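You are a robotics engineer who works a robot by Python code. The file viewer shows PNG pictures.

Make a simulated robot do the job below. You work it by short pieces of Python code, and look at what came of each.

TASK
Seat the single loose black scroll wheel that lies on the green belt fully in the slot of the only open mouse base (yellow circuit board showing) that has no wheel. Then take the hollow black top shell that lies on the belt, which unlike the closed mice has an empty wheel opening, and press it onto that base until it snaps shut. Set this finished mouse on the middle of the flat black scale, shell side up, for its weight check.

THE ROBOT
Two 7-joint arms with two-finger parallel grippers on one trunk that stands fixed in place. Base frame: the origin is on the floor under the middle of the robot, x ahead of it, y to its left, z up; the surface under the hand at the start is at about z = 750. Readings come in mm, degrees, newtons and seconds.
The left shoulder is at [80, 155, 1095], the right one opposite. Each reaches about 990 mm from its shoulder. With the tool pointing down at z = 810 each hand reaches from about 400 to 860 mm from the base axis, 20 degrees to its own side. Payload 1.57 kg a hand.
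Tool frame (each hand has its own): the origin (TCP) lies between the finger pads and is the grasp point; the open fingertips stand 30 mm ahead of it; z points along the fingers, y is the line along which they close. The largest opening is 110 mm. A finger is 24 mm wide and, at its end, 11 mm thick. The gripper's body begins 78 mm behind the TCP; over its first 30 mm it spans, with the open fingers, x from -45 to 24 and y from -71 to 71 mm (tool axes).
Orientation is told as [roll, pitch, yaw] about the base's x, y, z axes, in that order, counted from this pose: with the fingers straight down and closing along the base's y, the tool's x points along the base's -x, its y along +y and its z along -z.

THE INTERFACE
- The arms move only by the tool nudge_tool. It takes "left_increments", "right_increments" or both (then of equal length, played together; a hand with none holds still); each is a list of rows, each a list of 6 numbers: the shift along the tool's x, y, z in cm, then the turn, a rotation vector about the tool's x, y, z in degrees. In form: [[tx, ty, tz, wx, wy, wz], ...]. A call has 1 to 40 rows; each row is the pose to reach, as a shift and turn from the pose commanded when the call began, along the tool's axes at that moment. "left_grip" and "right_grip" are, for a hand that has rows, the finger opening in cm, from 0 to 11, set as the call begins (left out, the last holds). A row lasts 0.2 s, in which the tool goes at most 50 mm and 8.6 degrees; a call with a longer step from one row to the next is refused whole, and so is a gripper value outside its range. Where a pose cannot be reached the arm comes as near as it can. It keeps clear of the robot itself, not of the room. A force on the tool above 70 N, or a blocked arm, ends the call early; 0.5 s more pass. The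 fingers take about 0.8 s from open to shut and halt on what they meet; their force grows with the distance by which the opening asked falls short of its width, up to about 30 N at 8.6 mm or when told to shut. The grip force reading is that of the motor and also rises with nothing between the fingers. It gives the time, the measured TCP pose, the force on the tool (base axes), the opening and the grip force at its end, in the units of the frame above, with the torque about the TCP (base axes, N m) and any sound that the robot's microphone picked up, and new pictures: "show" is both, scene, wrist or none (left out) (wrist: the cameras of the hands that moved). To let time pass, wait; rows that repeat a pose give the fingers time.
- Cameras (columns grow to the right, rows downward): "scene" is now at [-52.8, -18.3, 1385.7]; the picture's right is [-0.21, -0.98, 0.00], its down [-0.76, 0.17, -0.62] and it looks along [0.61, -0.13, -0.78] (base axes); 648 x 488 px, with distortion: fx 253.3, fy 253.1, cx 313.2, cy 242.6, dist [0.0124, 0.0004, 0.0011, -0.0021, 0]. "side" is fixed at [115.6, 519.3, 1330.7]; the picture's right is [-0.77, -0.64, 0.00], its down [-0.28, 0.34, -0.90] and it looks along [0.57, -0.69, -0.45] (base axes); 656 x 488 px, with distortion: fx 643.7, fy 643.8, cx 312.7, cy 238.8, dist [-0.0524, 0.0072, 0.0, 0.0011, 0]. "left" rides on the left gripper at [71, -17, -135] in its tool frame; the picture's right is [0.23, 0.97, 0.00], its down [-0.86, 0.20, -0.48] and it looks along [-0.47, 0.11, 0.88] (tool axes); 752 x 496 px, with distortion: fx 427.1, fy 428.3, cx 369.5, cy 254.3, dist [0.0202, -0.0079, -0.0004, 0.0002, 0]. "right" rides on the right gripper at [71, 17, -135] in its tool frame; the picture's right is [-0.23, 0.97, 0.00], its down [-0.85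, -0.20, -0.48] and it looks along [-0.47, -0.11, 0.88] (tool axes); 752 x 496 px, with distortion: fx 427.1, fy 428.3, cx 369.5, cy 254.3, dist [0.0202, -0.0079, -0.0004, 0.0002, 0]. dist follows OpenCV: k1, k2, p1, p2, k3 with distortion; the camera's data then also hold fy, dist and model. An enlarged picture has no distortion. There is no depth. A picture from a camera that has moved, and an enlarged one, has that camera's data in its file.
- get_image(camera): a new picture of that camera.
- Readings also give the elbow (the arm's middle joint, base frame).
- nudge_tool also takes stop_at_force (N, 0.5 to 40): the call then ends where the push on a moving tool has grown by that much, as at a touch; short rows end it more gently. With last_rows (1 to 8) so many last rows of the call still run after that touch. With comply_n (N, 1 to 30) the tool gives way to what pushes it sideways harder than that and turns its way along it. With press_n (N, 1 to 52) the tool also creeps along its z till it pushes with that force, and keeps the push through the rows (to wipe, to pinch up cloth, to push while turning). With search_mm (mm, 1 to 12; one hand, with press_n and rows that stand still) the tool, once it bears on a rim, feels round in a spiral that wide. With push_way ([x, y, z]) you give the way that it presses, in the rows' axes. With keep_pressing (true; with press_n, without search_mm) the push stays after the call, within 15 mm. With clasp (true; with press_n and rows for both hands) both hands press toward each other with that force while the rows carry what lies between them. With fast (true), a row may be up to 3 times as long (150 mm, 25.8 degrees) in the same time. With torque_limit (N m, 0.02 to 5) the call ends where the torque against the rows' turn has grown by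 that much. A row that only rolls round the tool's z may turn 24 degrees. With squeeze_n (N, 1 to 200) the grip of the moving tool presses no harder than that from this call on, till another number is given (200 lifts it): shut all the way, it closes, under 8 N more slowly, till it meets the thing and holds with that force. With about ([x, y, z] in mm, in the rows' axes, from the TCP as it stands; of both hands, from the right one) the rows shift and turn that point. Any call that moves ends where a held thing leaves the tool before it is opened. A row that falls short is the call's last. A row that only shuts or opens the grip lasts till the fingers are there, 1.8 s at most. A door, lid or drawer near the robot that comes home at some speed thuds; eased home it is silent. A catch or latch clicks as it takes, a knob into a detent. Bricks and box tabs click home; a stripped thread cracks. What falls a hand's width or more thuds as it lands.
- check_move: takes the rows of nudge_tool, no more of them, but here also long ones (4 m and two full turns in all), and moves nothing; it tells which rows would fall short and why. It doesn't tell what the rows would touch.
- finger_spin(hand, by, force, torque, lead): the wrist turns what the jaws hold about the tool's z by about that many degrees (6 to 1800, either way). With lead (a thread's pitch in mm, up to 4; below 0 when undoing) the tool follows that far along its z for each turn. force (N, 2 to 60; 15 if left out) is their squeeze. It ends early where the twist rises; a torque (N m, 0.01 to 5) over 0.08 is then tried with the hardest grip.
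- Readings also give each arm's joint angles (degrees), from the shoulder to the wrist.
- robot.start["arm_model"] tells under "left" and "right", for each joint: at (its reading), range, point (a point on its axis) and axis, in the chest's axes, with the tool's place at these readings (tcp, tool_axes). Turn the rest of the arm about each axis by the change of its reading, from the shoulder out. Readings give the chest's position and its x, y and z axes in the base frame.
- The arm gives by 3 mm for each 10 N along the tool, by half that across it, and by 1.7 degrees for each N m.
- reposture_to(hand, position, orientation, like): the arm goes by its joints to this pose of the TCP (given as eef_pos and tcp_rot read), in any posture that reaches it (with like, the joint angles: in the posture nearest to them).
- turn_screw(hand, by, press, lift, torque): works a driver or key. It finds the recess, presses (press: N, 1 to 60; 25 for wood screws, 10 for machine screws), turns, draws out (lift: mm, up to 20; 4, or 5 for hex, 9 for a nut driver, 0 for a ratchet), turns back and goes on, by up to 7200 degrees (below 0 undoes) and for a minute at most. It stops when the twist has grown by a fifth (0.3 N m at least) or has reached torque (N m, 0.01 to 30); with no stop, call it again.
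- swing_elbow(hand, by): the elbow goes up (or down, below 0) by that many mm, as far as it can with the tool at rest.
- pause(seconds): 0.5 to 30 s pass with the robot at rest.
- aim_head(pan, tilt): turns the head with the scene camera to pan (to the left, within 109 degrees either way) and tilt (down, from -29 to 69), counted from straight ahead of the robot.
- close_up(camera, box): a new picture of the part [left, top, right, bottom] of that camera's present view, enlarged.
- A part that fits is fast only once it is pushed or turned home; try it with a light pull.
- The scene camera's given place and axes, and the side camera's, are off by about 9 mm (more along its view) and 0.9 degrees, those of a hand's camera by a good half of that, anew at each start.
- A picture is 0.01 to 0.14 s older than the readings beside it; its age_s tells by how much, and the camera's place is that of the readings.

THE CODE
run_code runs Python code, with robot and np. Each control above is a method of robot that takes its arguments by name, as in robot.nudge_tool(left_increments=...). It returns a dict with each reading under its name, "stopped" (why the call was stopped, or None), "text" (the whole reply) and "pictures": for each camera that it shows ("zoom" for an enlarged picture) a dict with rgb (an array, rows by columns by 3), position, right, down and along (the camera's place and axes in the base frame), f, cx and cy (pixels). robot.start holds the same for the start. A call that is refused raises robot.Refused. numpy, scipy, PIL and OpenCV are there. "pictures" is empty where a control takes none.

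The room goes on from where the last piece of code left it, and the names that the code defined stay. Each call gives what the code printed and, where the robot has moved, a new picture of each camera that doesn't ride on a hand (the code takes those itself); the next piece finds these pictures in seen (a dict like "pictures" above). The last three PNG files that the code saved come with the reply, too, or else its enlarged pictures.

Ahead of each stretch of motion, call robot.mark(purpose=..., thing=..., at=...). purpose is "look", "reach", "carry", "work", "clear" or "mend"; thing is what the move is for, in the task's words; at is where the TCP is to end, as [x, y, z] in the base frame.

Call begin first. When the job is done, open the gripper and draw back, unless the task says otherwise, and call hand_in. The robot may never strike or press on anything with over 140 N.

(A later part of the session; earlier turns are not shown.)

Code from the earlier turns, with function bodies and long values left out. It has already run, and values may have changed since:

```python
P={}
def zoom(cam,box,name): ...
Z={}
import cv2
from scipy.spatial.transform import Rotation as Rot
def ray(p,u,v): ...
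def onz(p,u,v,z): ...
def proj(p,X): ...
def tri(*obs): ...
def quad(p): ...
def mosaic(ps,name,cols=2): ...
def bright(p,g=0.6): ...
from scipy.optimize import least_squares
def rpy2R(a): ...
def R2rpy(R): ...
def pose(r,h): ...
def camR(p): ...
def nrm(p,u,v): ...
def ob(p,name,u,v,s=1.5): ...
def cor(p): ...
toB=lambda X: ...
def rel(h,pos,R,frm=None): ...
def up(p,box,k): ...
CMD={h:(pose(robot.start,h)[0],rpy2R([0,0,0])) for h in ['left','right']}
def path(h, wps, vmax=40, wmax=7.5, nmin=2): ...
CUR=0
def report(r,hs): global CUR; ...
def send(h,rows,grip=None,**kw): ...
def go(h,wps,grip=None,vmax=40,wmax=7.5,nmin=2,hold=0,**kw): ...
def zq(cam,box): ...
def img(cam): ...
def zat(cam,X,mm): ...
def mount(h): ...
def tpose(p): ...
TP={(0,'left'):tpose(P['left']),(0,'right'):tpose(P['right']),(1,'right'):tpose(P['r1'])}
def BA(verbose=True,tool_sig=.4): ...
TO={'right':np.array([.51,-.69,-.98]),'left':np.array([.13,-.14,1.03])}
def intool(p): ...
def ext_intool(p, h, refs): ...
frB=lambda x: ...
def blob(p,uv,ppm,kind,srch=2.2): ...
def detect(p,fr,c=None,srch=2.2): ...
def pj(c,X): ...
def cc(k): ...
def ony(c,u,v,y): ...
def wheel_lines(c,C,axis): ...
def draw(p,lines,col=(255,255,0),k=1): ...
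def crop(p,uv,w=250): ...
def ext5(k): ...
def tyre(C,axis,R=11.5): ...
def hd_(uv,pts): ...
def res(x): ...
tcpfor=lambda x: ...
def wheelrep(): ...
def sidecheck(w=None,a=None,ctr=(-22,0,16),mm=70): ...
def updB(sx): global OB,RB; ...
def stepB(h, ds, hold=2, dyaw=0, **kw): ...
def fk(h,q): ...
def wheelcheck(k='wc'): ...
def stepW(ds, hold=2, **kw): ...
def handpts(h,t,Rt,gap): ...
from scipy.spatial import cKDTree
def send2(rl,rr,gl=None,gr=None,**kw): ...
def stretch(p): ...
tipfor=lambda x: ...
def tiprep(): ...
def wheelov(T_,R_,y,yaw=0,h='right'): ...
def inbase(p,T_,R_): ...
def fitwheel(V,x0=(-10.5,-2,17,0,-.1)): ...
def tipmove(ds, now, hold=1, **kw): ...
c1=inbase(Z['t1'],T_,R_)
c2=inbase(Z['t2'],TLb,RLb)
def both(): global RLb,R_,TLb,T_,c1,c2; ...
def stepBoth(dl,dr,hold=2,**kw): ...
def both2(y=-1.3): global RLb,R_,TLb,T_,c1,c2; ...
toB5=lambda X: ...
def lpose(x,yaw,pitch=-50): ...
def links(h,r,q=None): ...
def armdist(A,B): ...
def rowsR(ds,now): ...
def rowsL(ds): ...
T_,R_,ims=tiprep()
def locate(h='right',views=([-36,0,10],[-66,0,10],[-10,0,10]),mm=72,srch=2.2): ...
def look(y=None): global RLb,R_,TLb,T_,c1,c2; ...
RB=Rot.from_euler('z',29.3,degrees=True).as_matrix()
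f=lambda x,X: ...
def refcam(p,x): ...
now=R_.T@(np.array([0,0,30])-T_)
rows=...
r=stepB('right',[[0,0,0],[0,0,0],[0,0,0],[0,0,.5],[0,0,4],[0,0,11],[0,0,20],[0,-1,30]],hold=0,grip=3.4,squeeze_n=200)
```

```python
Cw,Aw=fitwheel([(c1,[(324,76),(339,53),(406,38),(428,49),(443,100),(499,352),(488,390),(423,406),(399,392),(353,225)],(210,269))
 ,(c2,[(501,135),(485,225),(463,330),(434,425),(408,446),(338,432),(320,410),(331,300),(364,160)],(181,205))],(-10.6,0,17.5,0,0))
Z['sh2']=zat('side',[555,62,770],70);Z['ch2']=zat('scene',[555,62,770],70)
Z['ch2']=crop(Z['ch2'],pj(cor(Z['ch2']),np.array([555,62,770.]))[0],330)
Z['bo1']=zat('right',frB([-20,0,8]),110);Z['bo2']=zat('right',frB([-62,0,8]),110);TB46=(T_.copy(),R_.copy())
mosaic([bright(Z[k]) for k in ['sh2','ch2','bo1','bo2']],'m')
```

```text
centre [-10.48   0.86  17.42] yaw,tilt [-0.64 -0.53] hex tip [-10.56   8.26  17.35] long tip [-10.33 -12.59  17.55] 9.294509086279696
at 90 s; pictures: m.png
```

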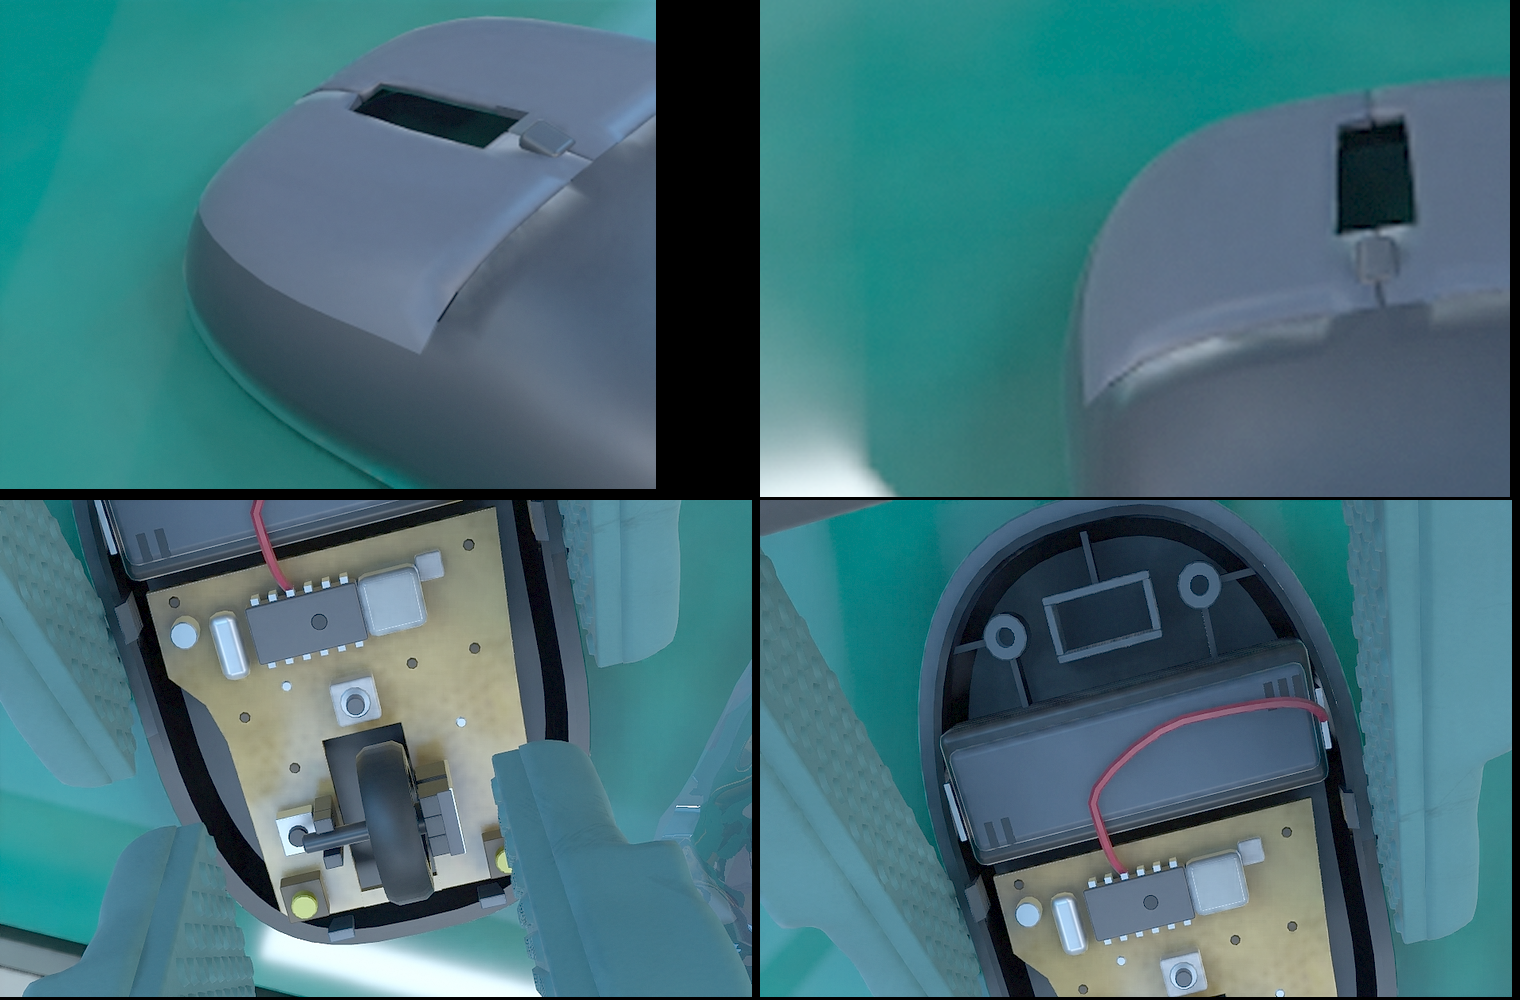

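```python
a,b=cor(Z['sh2']),cor(Z['ch2'])
SH={}
for n,u,v in [('FL',(352,112),(578,127)),('FR',(381,85),(645,116)),('RL',(484,149),(578,236)),('RR',(526,113),(657,224)),('btn',(546,133),(616,258)),('seamL',(420,353),(326,405)),('T',(592,161),(624,305))]:
    SH[n],e=tri((a,*u),(b,*v));print(n,SH[n],e)
print('opening',np.linalg.norm(SH['RL']-SH['RR']),np.linalg.norm(SH['FL']-SH['FR']),np.linalg.norm(SH['FL']-SH['RL']))
q1=inbase(Z['bo1'],*TB46);q2=inbase(Z['bo2'],*TB46)
for q,uvs in [(q1,[(350,444),(400,438),(450,425),(500,407),(280,428),(230,385),(170,300),(140,225),(590,180),(585,110),(120,170)]),(q2,[(340,3),(400,12),(470,50),(530,120),(575,200),(280,14),(220,50),(175,115),(160,190),(168,290)])]:
    print([onz(q,*uv,8.3)[:2].round(1).tolist() for uv in uvs])
c=cor(Z['ch']);print('shell rear rim',[onz(c,*uv,752)[:2].round(1).tolist() for uv in [(240,410),(280,428),(320,431),(360,427),(400,415),(430,392)]])
c=cor(Z['sh']);print('shell left rim',[onz(c,*uv,752)[:2].round(1).tolist() for uv in [(75,235),(110,287),(180,333),(250,372),(320,409),(380,428),(440,432),(500,416),(560,372)]])
c=cor(Z['sc'])
E=[[(75,231),(330,99)],[(395,99),(595,192)],[(595,236),(325,402)],[(240,404),(60,281)]]
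Ls=[[onz(c,*uv,769.9)[:2] for uv in e] for e in E]
def inter(A,B):
    t=np.linalg.solve(np.stack([A[1]-A[0],B[0]-B[1]],1),B[0]-A[0]);return A[0]+t[0]*(A[1]-A[0])
K_=np.array([inter(Ls[i],Ls[(i+1)%4]) for i in range(4)]);SC=K_.mean(0);print('scale corners',K_,SC)
```

```text
FL [569.36  42.9  767.74] [0.17, 0.17]
FR [570.67  36.73 766.69] [0.13, 0.13]
RL [549.1   43.31 773.96] [0.07, 0.07]
RR [549.33  36.08 773.91] [0.03, 0.03]
btn [542.98  39.8  776.95] [0.19, 0.19]
seamL [536.46  67.75 769.78] [0.14, 0.14]
T [536.67  39.59 776.77] [0.1, 0.1]
opening 7.234316046372669 6.395778044113188 21.196155298883937
[[10.9, -11.2], [11.8, -3.3], [11.5, 4.7], [10.3, 12.9], [5.6, -21.1], [-3.2, -26.6], [-18.5, -31.5], [-30.5, -32.3], [-21.6, 32.2], [-31.6, 33.2], [-38.9, -32.6]]
[[-92.3, 3.3], [-89.4, 10.9], [-82.8, 19.1], [-72.3, 25.4], [-60.6, 29.6], [-93.0, -4.9], [-90.7, -14.1], [-84.5, -22.7], [-75.8, -27.9], [-62.6, -31.3]]
shell rear rim [[487.2, 62.7], [479.9, 54.1], [477.1, 45.3], [476.4, 36.3], [478.1, 27.0], [483.5, 19.7]]
shell left rim [[571.5, 65.7], [556.7, 71.6], [538.3, 72.1], [521.6, 71.2], [505.6, 69.9], [494.2, 66.5], [485.1, 60.3], [479.1, 50.3], [477.4, 34.7]]
scale corners [[ 739.24 -233.86]
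 [ 567.16 -225.46]
 [ 589.04   -3.49]
 [ 755.2   -20.82]] [ 662.66 -120.91]
at 90 s; pictures: none, as the robot has not moved
```

```python
pr=CMD['right'][0];pl=CMD['left'][0];ol=R2rpy(CMD['left'][1])
rr=path('right',[(pr+[2,-25,45],[2,0,27]),([755,-130,900],[14,0,15]),([690,-320,890],[30,0,0])],vmax=40)
SG=np.array([531.5,39.7,751.7+2+30-1])
rl=path('left',[(pl+[-4,-2,32],ol),([660,60,860],[0,-32,10]),([560,42,870],[0,-6,1]),(SG+[0,-1,55-3],[0,0,0])],vmax=32,wmax=7)
rl=[[0]*6]*5+rl;n=max(len(rl),len(rr));print(len(rl),len(rr));rl+=[rl[-1]]*(n-len(rl));rr+=[rr[-1]]*(n-len(rr))
F=lambda rows:[[float(x) for x in r_] for r_ in rows]
print(robot.check_move(left_increments=F(rl),right_increments=F(rr))['text'])
def at(h,r_):
    p0,Rr=CMD[h];return p0+Rr@np.array(r_[:3])*10,Rr@Rot.from_rotvec(np.array(r_[3:],float),degrees=True).as_matrix()
print([int(cKDTree(handpts('right',*at('right',b_),34)).query(handpts('left',*at('left',a_),76))[0].min()) for a_,b_ in zip(rl,rr)])
```

```text
20 14
every row is in reach
[29, 43, 46, 29, 10, 18, 49, 81, 119, 161, 204, 240, 264, 275, 273, 271, 271, 269, 267, 267]
at 90 s; pictures: scene, side
```

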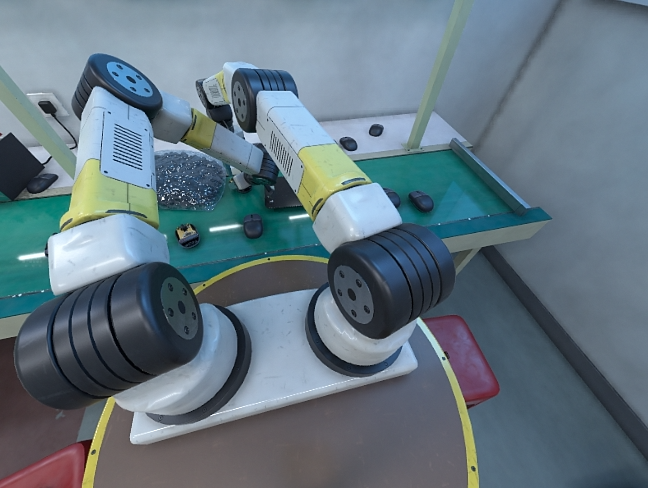

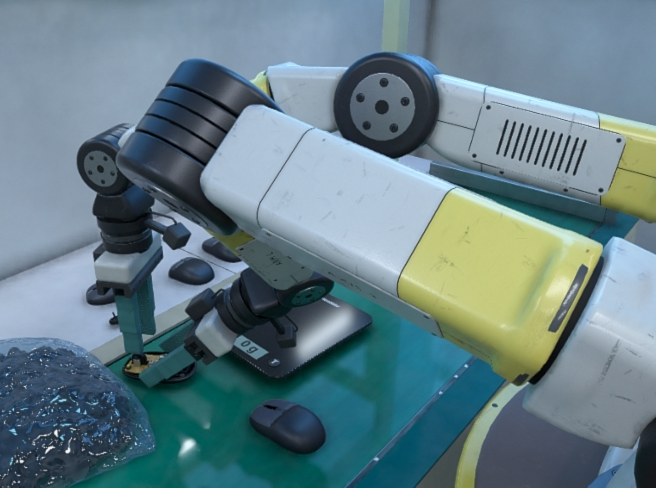

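```python
rr=path('right',[(pr+[10,-20,55],[1,0,27]),([778,-130,915],[12,0,16]),([690,-320,890],[30,0,0])],vmax=40)
rl=[[0]*6]*6+path('left',[(pl+[-4,-2,32],ol),([660,60,860],[0,-32,10]),([560,42,870],[0,-6,1]),(SG+[0,-1,55-3],[0,0,0])],vmax=32,wmax=7)
n=max(len(rl),len(rr));rl+=[rl[-1]]*(n-len(rl)+1);rr+=[rr[-1]]*(n-len(rr)+1)
ck=robot.check_move(left_increments=F(rl),right_increments=F(rr))['text'];cl=[int(cKDTree(handpts('right',*at('right',b_),34)).query(handpts('left',*at('left',a_),76))[0].min()) for a_,b_ in zip(rl,rr)];print(ck,cl)
if 'every row' in ck and min(cl)>20:
    robot.mark(purpose='reach',thing='hollow black top shell',at=SG.tolist())
    r=send2(rl,rr,gl=7.6,squeeze_n=200);print(r['left_joint angles'],r['left_elbow'])
    P['l47']=img('left');TP[CUR,'left']=tpose(P['l47']);print(TP[CUR,'left'][0])
    Z['ls1']=zat('left',[529,39.7,760],190);Z['rb47']=zat('right',frB([-40,0,12]),130)
    mosaic([P['l47'],bright(Z['ls1']),img('right'),bright(Z['rb47'])],'m')
```

```text
every row is in reach [31, 49, 60, 46, 33, 24, 44, 74, 104, 138, 175, 213, 244, 265, 275, 273, 271, 271, 269, 267, 267, 267]
47 left t 95.1 pos [530.8, 36.6, 834.8] rot [0.4, -0.2, 0.3] F [0.5, -0.1, -0.2] T [0.02, -0.02, 0.04] gap 76.2 grip 0.0 cmd [531.5  38.7 834.7] [0. 0. 0.]
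47 right t 95.1 pos [685.8, -319.9, 888.8] rot [30.2, -0.3, 0.1] F [-0.6, -0.1, 0.2] T [-0.02, -0.06, 0.0] gap 34.2 grip 0.2 cmd [ 690. -320.  890.] [30.  0. -0.]
  stopped: None ["left joints allow a turn about the tool's z of: [60.0, -320.0]", "right joints allow a turn about the tool's z of: [220.0, -170.0]"]
[24.2, 55.6, 51.3, 115.4, 109.5, -53.6, -108.2] [400.1, 296.7, 1277.4]
[531.28  36.95 835.33]
at 95 s; pictures: scene, side, m.png
```

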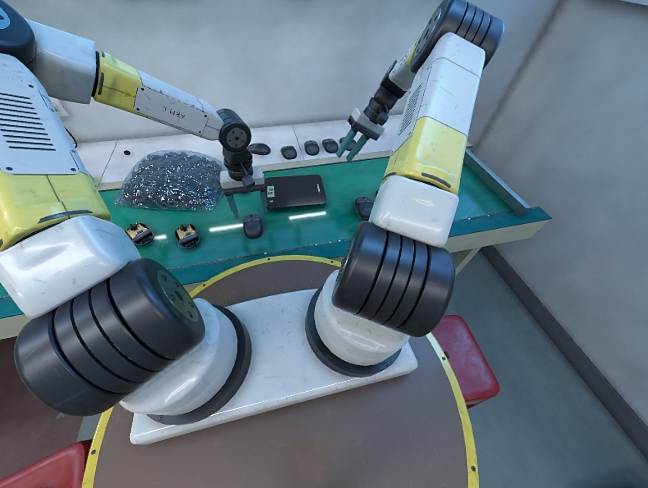

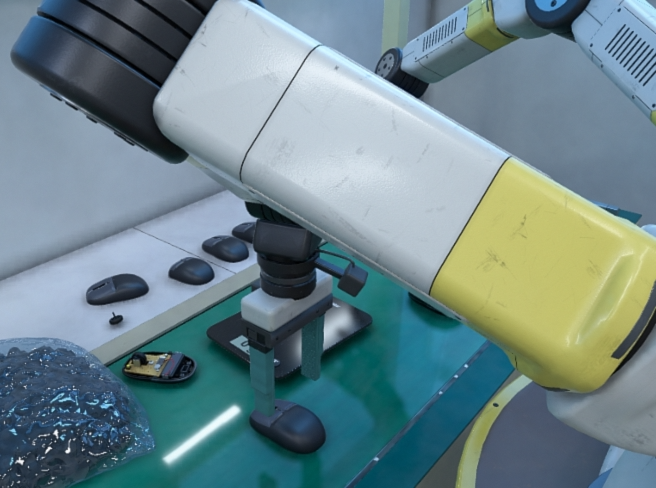

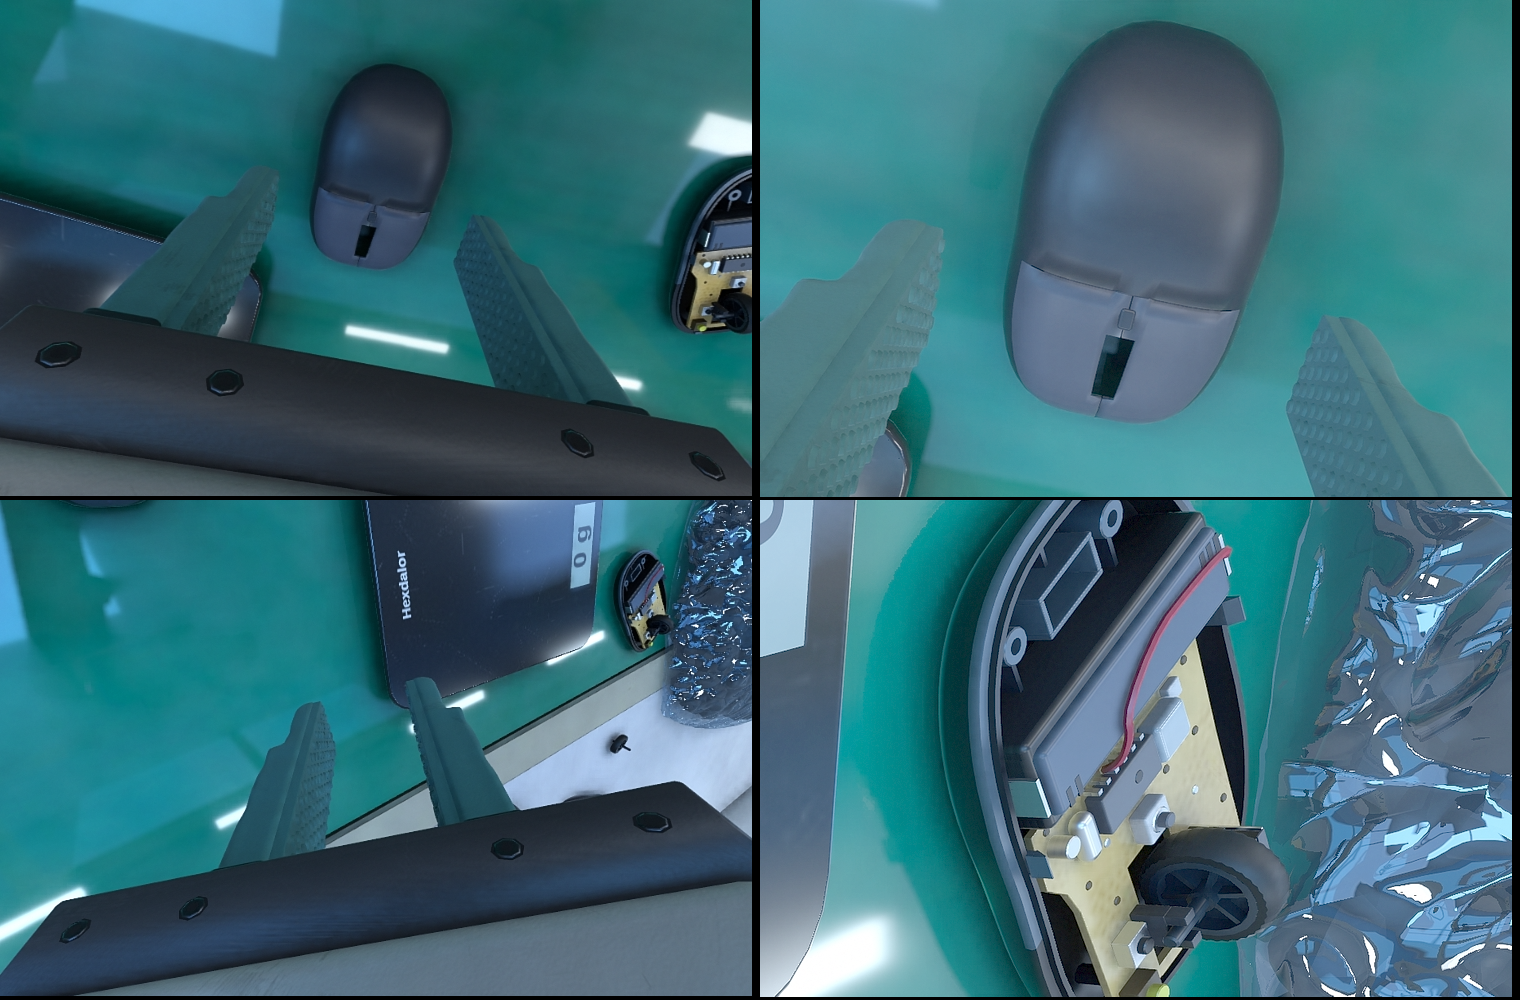

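```python
def outline(p,seed):
    im=cv2.GaussianBlur(p['rgb'].astype(np.float32),(0,0),1.2);m=(im[:,:,0]/(im[:,:,1]+1)>.56)
    m=cv2.morphologyEx(m.astype(np.uint8),cv2.MORPH_OPEN,np.ones((3,3)));n,lab=cv2.connectedComponents(m)
    return max(cv2.findContours((lab==lab[seed[1],seed[0]]).astype(np.uint8),cv2.RETR_EXTERNAL,cv2.CHAIN_APPROX_NONE)[0],key=len)[:,0]
cn=outline(Z['ls1'],(390,180));c=cor(Z['ls1']);O_=np.array([onz(c,u,v,752.5)[:2] for u,v in cn])
for x in range(480,585,8):
    s_=O_[np.abs(O_[:,0]-x)<.6]
    if len(s_): lo,hi=s_[s_[:,1]<39,1].mean(),s_[s_[:,1]>39,1].mean();print(x,round((lo+hi)/2,2),round(hi-lo,2))
print(O_[:,0].min(),O_[:,0].max())
Z['ls2']=zat('left',[553,39.7,772],80)
im=bright(Z['ls1']).copy();im[cn[:,1],cn[:,0]]=(255,255,0)
mosaic([im,bright(Z['ls2'],.5)],'m')
rows=[rel('left',p_,rpy2R([0,0,y])) for p_,y in [([531,40,783],0),([560,42,830],3),([748,68,830],29),([748,68,775],29),([748,68,830],29),([663,-121,840],10),([663,-121,800],0)]]
print(robot.check_move(left_increments=F(rows))['text'])
```

```text
code80:9: RuntimeWarning: Mean of empty slice.
  if len(s_): lo,hi=s_[s_[:,1]<39,1].mean(),s_[s_[:,1]>39,1].mean();print(x,round((lo+hi)/2,2),round(hi-lo,2))
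numpy/_core/_methods.py:144: RuntimeWarning: invalid value encountered in scalar divide
  ret = ret.dtype.type(ret / rcount)
480 nan nan
488 42.12 40.5
496 42.04 50.22
504 42.87 54.53
512 43.61 56.76
520 43.57 58.41
528 43.29 58.65
536 42.92 58.54
544 42.0 60.07
552 41.82 59.56
560 41.53 57.8
568 41.45 53.85
576 41.24 45.84
480.27856240029644 583.1571139953367
every row is in reach
at 95 s; pictures: scene, side, m.png
```

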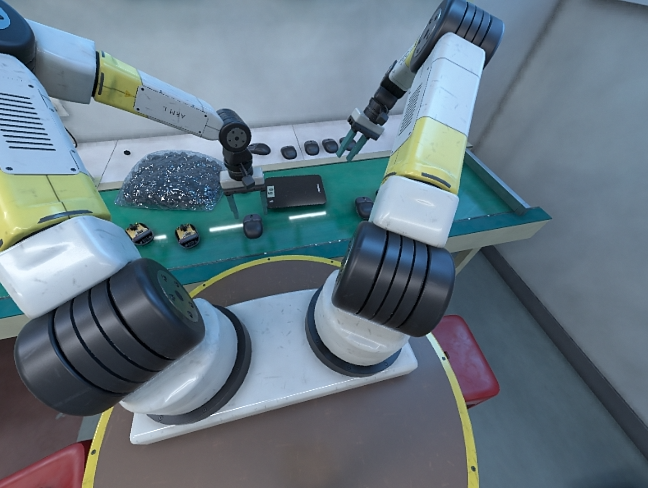

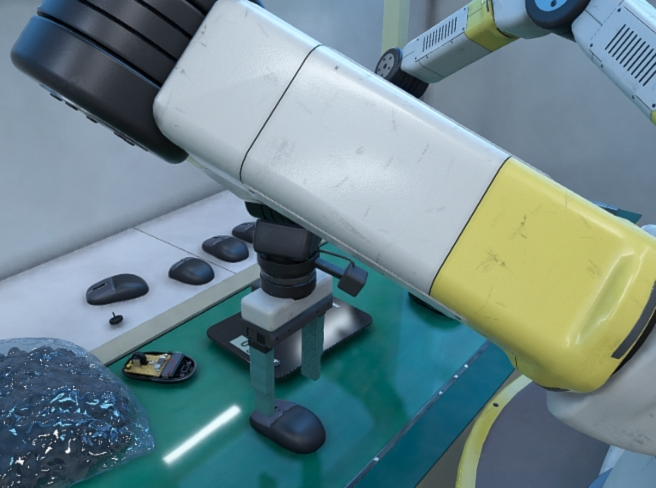

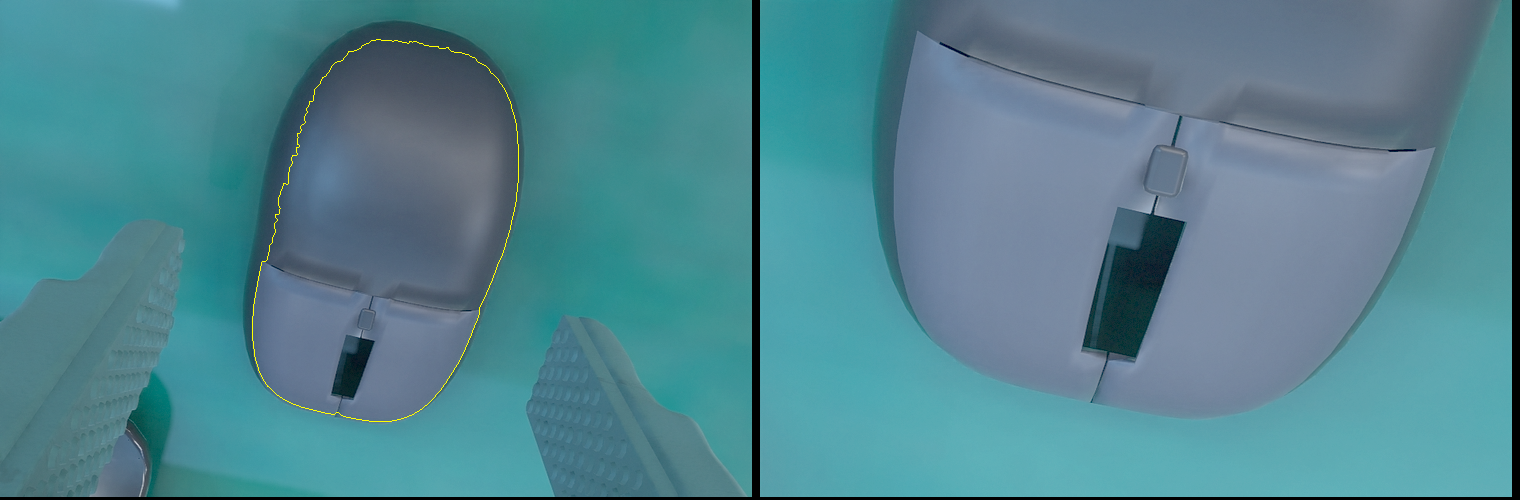

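```python
from scipy.ndimage import map_coordinates
c2_=dict(cor(Z['ls2']));fl={'seamR':(156,31),'seamL':(676,148),'T':(421,115),'btn':(406,170),'RR':(357,207),'RL':(426,221),'FR':(321,351),'FL':(375,362)}
s=least_squares(lambda x:np.r_[np.ravel([pj(c2_,SH[n]-x)[0]-fl[n] for n in ['seamL','T','btn','RR','RL','FR']])/2,x[2]/1.0],np.zeros(3),loss='soft_l1');sh=s.x;print('left cam shift',sh,s.fun.round(1))
c=dict(cor(Z['ls1']));c['position']=c['position']+sh;c2_['position']=c2_['position']+sh
g=cv2.GaussianBlur(np.log(Z['ls1']['rgb'][:,:,1].astype(np.float32)+10),(0,0),1.2)
O_=[]
for th in np.radians(np.arange(0,360,3)):
    d=np.array([np.cos(th),np.sin(th)]);r0=1/((abs(d[0])/52.4)**2.6+(abs(d[1])/32)**2.6)**(1/2.6)
    rs=np.arange(r0-4,r0+5,.05);X_=np.c_[np.array([529,39.7])+rs[:,None]*d,np.full(len(rs),752.5)];uv=pj(c,X_)
    v=map_coordinates(g,[uv[:,1],uv[:,0]],order=3);O_.append(X_[np.argmax(np.gradient(v))])
O_=np.array(O_);U,Lo=O_[1:60],O_[61:]
for x in range(480,584,8):
    hi=np.interp(x,U[::-1,0],U[::-1,1]);lo=np.interp(x,Lo[:,0],Lo[:,1]);print(x,round((lo+hi)/2,2),round(hi-lo,2))
print(O_[:,0].min(),O_[:,0].max())
for n in fl:
    if n!='seamR':
        u={'FL':(352,112),'FR':(381,85),'RL':(484,149),'RR':(526,113),'btn':(546,133),'seamL':(420,353),'T':(592,161)}[n];SH[n],e=tri((c2_,*fl[n]),(cor(Z['sh2']),*u));print(n,SH[n],e)
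SH['seamR']=onz(c2_,*fl['seamR'],SH['seamL'][2]);print(SH['seamR'],np.degrees(np.arctan2(*(SH['seamL']-SH['seamR'])[:2])))
mosaic([draw(Z['ls1'],[pj(c,O_)])],'m',cols=1)
t,Rt=TP[CUR,'left'];tipL=t+sh+Rt@(np.array([0,0,30])+TO['left']);print('fingertip centre',tipL)
```

```text
left cam shift [ 1.11 -0.47  0.48] [ 1.7 -0.6 -0.9  0.   0.2  1.2  0.1  0.3 -0.5 -0.2 -0.  -0.4  0.5]
480 39.7 24.68
488 39.82 45.6
496 40.1 55.06
504 40.3 60.76
512 40.47 63.95
520 40.52 64.93
528 40.54 64.68
536 40.55 64.04
544 38.91 61.16
552 40.3 63.86
560 40.35 61.96
568 40.34 57.75
576 40.1 49.41
478.1319186598839 584.8237722177589
seamL [536.73  67.51 769.35] [0.1, 0.1]
T [536.55  39.73 776.84] [0.05, 0.05]
btn [542.89  39.76 777.06] [0.2, 0.2]
RR [549.32  36.06 773.91] [0.04, 0.04]
RL [549.04  43.41 774.01] [0.05, 0.05]
FR [570.7   36.73 766.6 ] [0.1, 0.1]
FL [569.82  42.77 767.51] [0.41, 0.41]
[536.91  12.04 769.35] -0.1941919288231143
fingertip centre [532.27  36.51 804.79]
at 95 s; pictures: m.png
```

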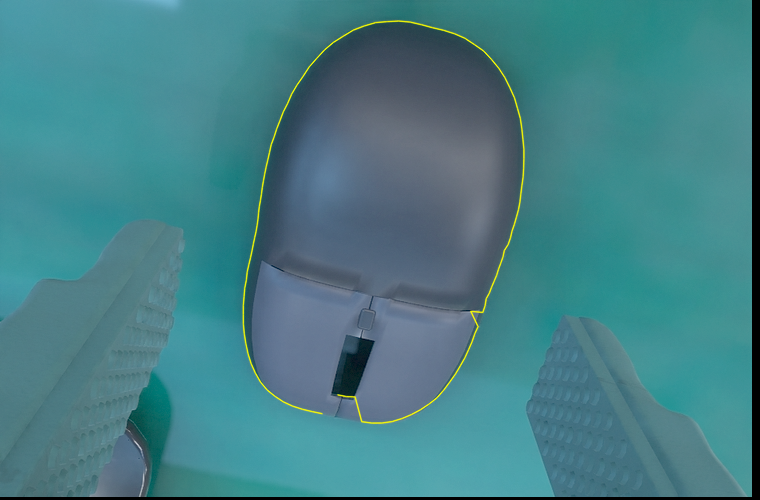

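```python
OS=np.array([570.3,39.78,751.7]);RS=Rot.from_euler('z',0.1,degrees=True).as_matrix()
SM={n:RS.T@(x-OS) for n,x in SH.items()};SM['FL']=SM['FR']*[1,-1,1];SM['seamR']=SM['seamL']*[1,-1,1]
print(R2rpy(Rt))
d=np.array([531,39.75,754.4])-tipL;p0=CMD['left'][0];o1=[-.2,0.1,-.1]
r=go('left',[(p0+d*[1,1,.45],o1),(p0+d,o1)],vmax=12,hold=1)
P['l48']=img('left');TP[CUR,'left']=tpose(P['l48']);t,Rt=TP[CUR,'left'];print(t+sh+Rt@(np.array([0,0,30])+TO['left']),R2rpy(Rt))
Z['ls3']=zat('left',[548,39.7,772],90);Z['ss3']=zat('side',[531,55,762],130)
mosaic([P['l48'],bright(Z['ls3'],.5),bright(Z['ss3']),bright(zat('scene',[531,40,762],150))],'m')
```

```text
[ 0.33 -0.03  0.3 ]
48 left t 97.0 pos [530.4, 41.7, 784.2] rot [-0.1, 0.1, 0.2] F [0.0, -0.4, 0.0] T [0.02, 0.0, -0.02] gap 76.2 grip 0.0 cmd [530.23  41.94 784.31] [-0.2  0.1 -0.1]
  stopped: None ["left joints allow a turn about the tool's z of: [60.0, -320.0]"]
[532.38  41.59 755.45] [-0.16  0.05  0.23]
at 97 s; pictures: scene, side, m.png
```

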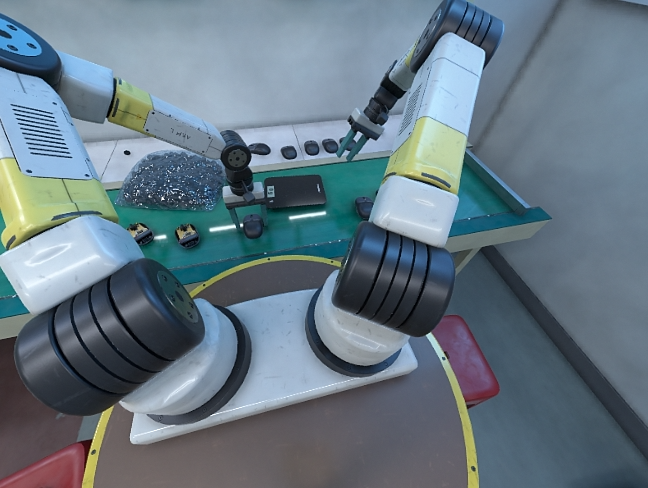

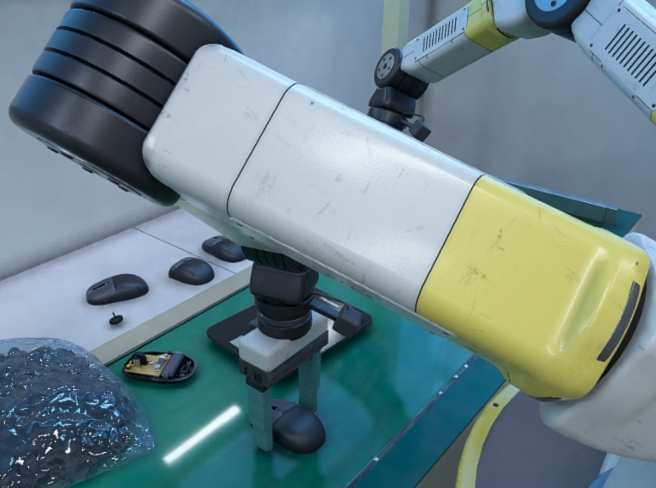

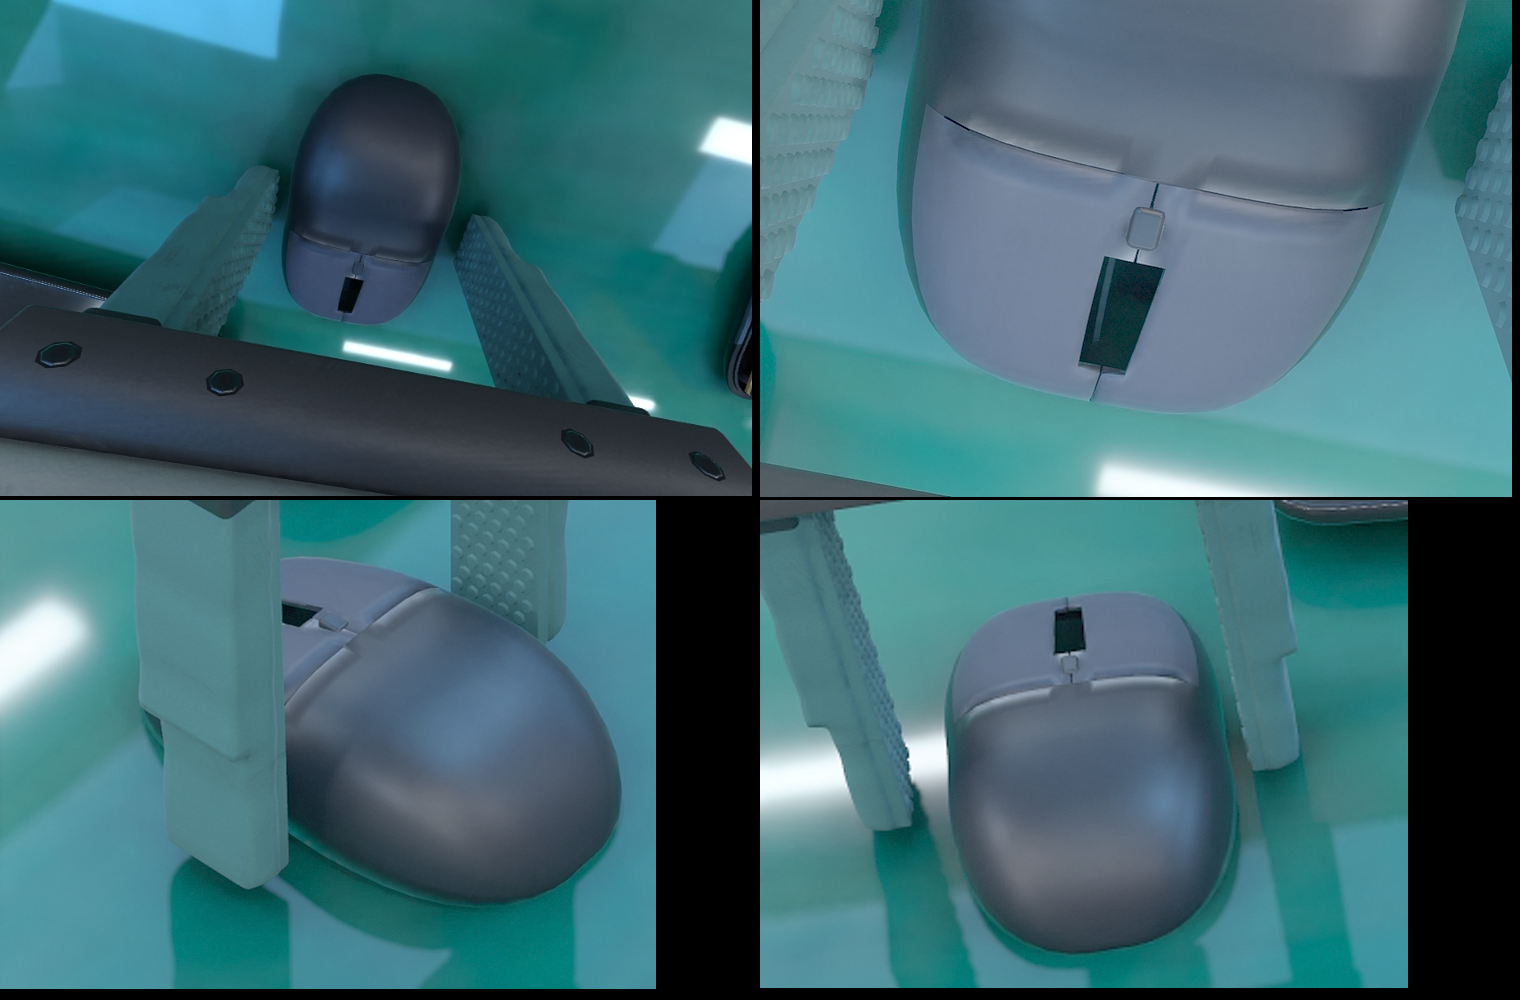

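```python
def shellfit(p,fl,Rprior,sig=.3):
    c=intool(p)
    def res(x):
        R=Rprior@Rot.from_rotvec(x[3:],degrees=True).as_matrix()
        return np.r_[np.ravel([pj(c,x[:3]+R@SM[n])[0]-uv for n,uv in fl.items()]),x[3:5]/sig]
    s=least_squares(res,[-39,0,32,0,0,0],loss='soft_l1');print('shell in tool',s.x,np.abs(s.fun).max().round(1));return s.x[:3],Rprior@Rot.from_rotvec(s.x[3:],degrees=True).as_matrix()
fl3={'seamR':(167,104),'seamL':(623,205),'T':(398,183),'btn':(386,229),'RR':(343,256),'RL':(405,268),'FR':(317,368),'FL':(366,376)}
TS,RSt=shellfit(Z['ls3'],fl3,Rt.T@RS,.1);now=RSt.T@(np.array([0,0,30])-TS);print('fingertip in shell',now)
d=np.array([0,-now[1],np.clip(2.3-now[2],-2,0)]);p0,Rr=CMD['left']
r=send('left',[rel('left',p0+d*f,Rr) for f in (.6,1,1,1)],grip=0,squeeze_n=24)
P['l49']=img('left');TP[CUR,'left']=tpose(P['l49']);t,Rt=TP[CUR,'left']
Z['ls4']=zat('left',[548,39.7,772],90);Z['ss4']=zat('side',[531,55,762],130)
mosaic([P['l49'],bright(Z['ls4'],.5),bright(Z['ss4']),bright(zat('scene',[531,40,762],150))],'m')
```

```text
shell in tool [-39.33  -2.36  34.33   0.02  -0.08  -0.32] 3.5
fingertip in shell [-39.34   2.07   4.41]
49 left t 98.7 pos [529.2, 38.2, 782.8] rot [0.0, 0.2, 0.1] F [-0.9, -0.1, 1.8] T [0.01, -0.06, -0.03] gap 62.8 grip 23.5 cmd [530.23  39.87 782.31] [-0.2  0.1 -0.1]
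  stopped: None ["left joints allow a turn about the tool's z of: [60.0, -320.0]"]
at 99 s; pictures: scene, side, m.png
```

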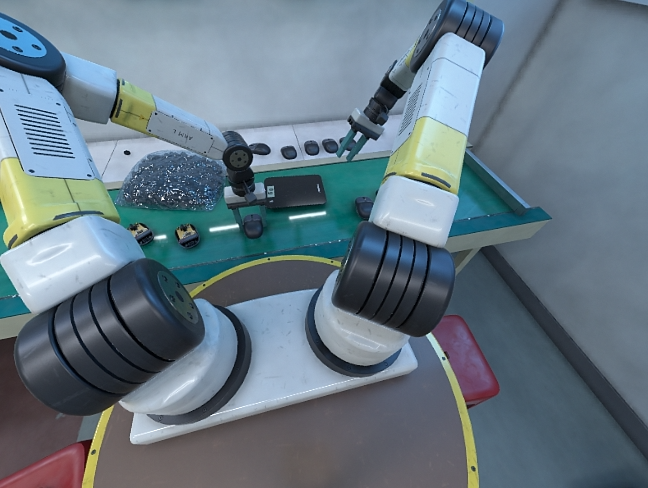

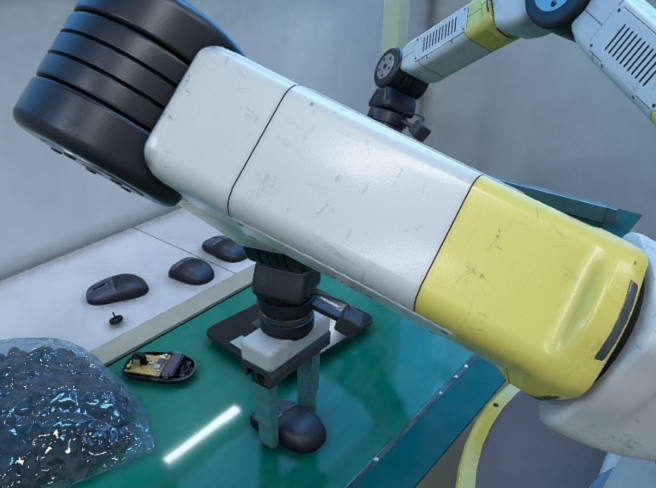

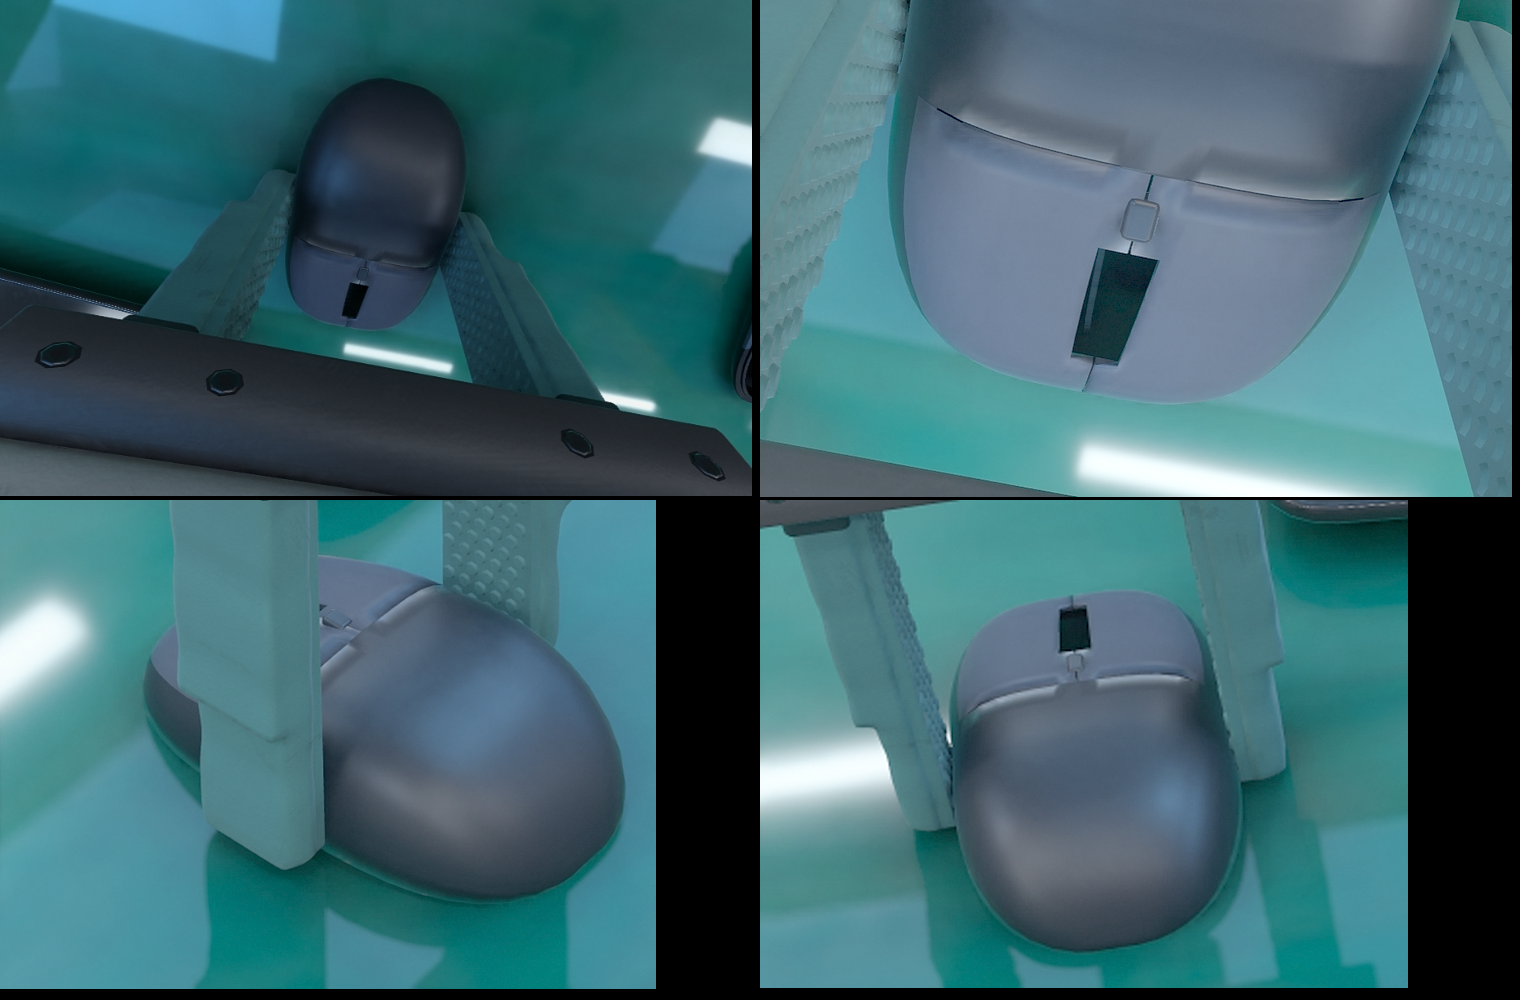

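```python
fl4={'seamR':(159,96),'seamL':(619,194),'T':(392,175),'btn':(380.5,220),'RR':(337,248),'RL':(399,260),'FR':(310,358),'FL':(358,366)}
TS,RSt=shellfit(Z['ls4'],fl4,Rt.T@RS,.1);print('fingertip in shell',RSt.T@(np.array([0,0,30])-TS))
OB=np.array([782.7,87.8,751.71])
for i in range(2): im,sx=sidecheck();updB(sx)
yawB=np.degrees(np.arctan2(RB[1,0],RB[0,0]));print(OB,yawB)
def shellcmd(x,off=np.array([-0.3,-.3,-1.5])):
    R=RB@RSt.T;return frB(x)-R@(TS+TO['left'])+off,R2rpy(R)
pf,of=shellcmd([0,0,8.5]);print(pf,of)
robot.mark(purpose='carry',thing='top shell onto the mouse base',at=pf.tolist())
p0=CMD['left'][0]
r=go('left',[(p0+[6,1,30],[0,0,1]),([640,52,835],[0,0,16]),shellcmd([-3,0,46]),shellcmd([0,0,36])],vmax=30,hold=2)
P['l50']=img('left');TP[CUR,'left']=tpose(P['l50']);t,Rt=TP[CUR,'left'];print(r['left_joint angles'],toB(t+Rt@(TS+TO['left'])))
def shellviews():
    t,Rt=tpose(img('left'));TP[CUR,'left']=(t,Rt)
    Z['v1']=zat('side',frB([-38,0,22]),135);Z['v2']=zat('right',frB([-40,0,22]),210);Z['v3']=zat('scene',frB([-40,0,22]),140);Z['v4']=zat('left',t+Rt@(TS+RSt@np.array([-22,0,20])),90)
shellviews()
mosaic([bright(Z[k]) for k in ['v1','v2','v3']]+[draw(Z['v4'],[pj(intool(Z['v4']),np.array([TS+RSt@SM[n] for n in ['seamR','T','seamL','T','RR','RL','FL','FR','RR']]))])],'m')
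```

```text
shell in tool [-39.94  -0.24  31.84   0.02  -0.06  -0.03] 3.3
fingertip in shell [-39.94   0.17   2.03]
side: base shift [0.56 0.21 0.07] 11 0.72
side: base shift [0.   0.12 0.05] 11 1.02
[783.03  88.37 751.71] 29.4158909867321
[748.03  68.85 791.77] [ 0.01  0.27 29.52]
50 left t 102.3 pos [749.2, 69.8, 819.0] rot [0.2, 0.1, 29.5] F [-0.4, 0.4, -0.4] T [0.01, -0.02, -0.03] gap 62.8 grip 23.5 cmd [748.03  68.85 819.27] [ 0.01  0.27 29.52]
  stopped: None ["left joints allow a turn about the tool's z of: [60.0, -300.0]"]
[14.4, 72.7, 47.1, 63.3, 120.1, -68.6, -114.5] [ 1.79 -0.08 37.54]
at 102 s; pictures: scene, side, m.png
```

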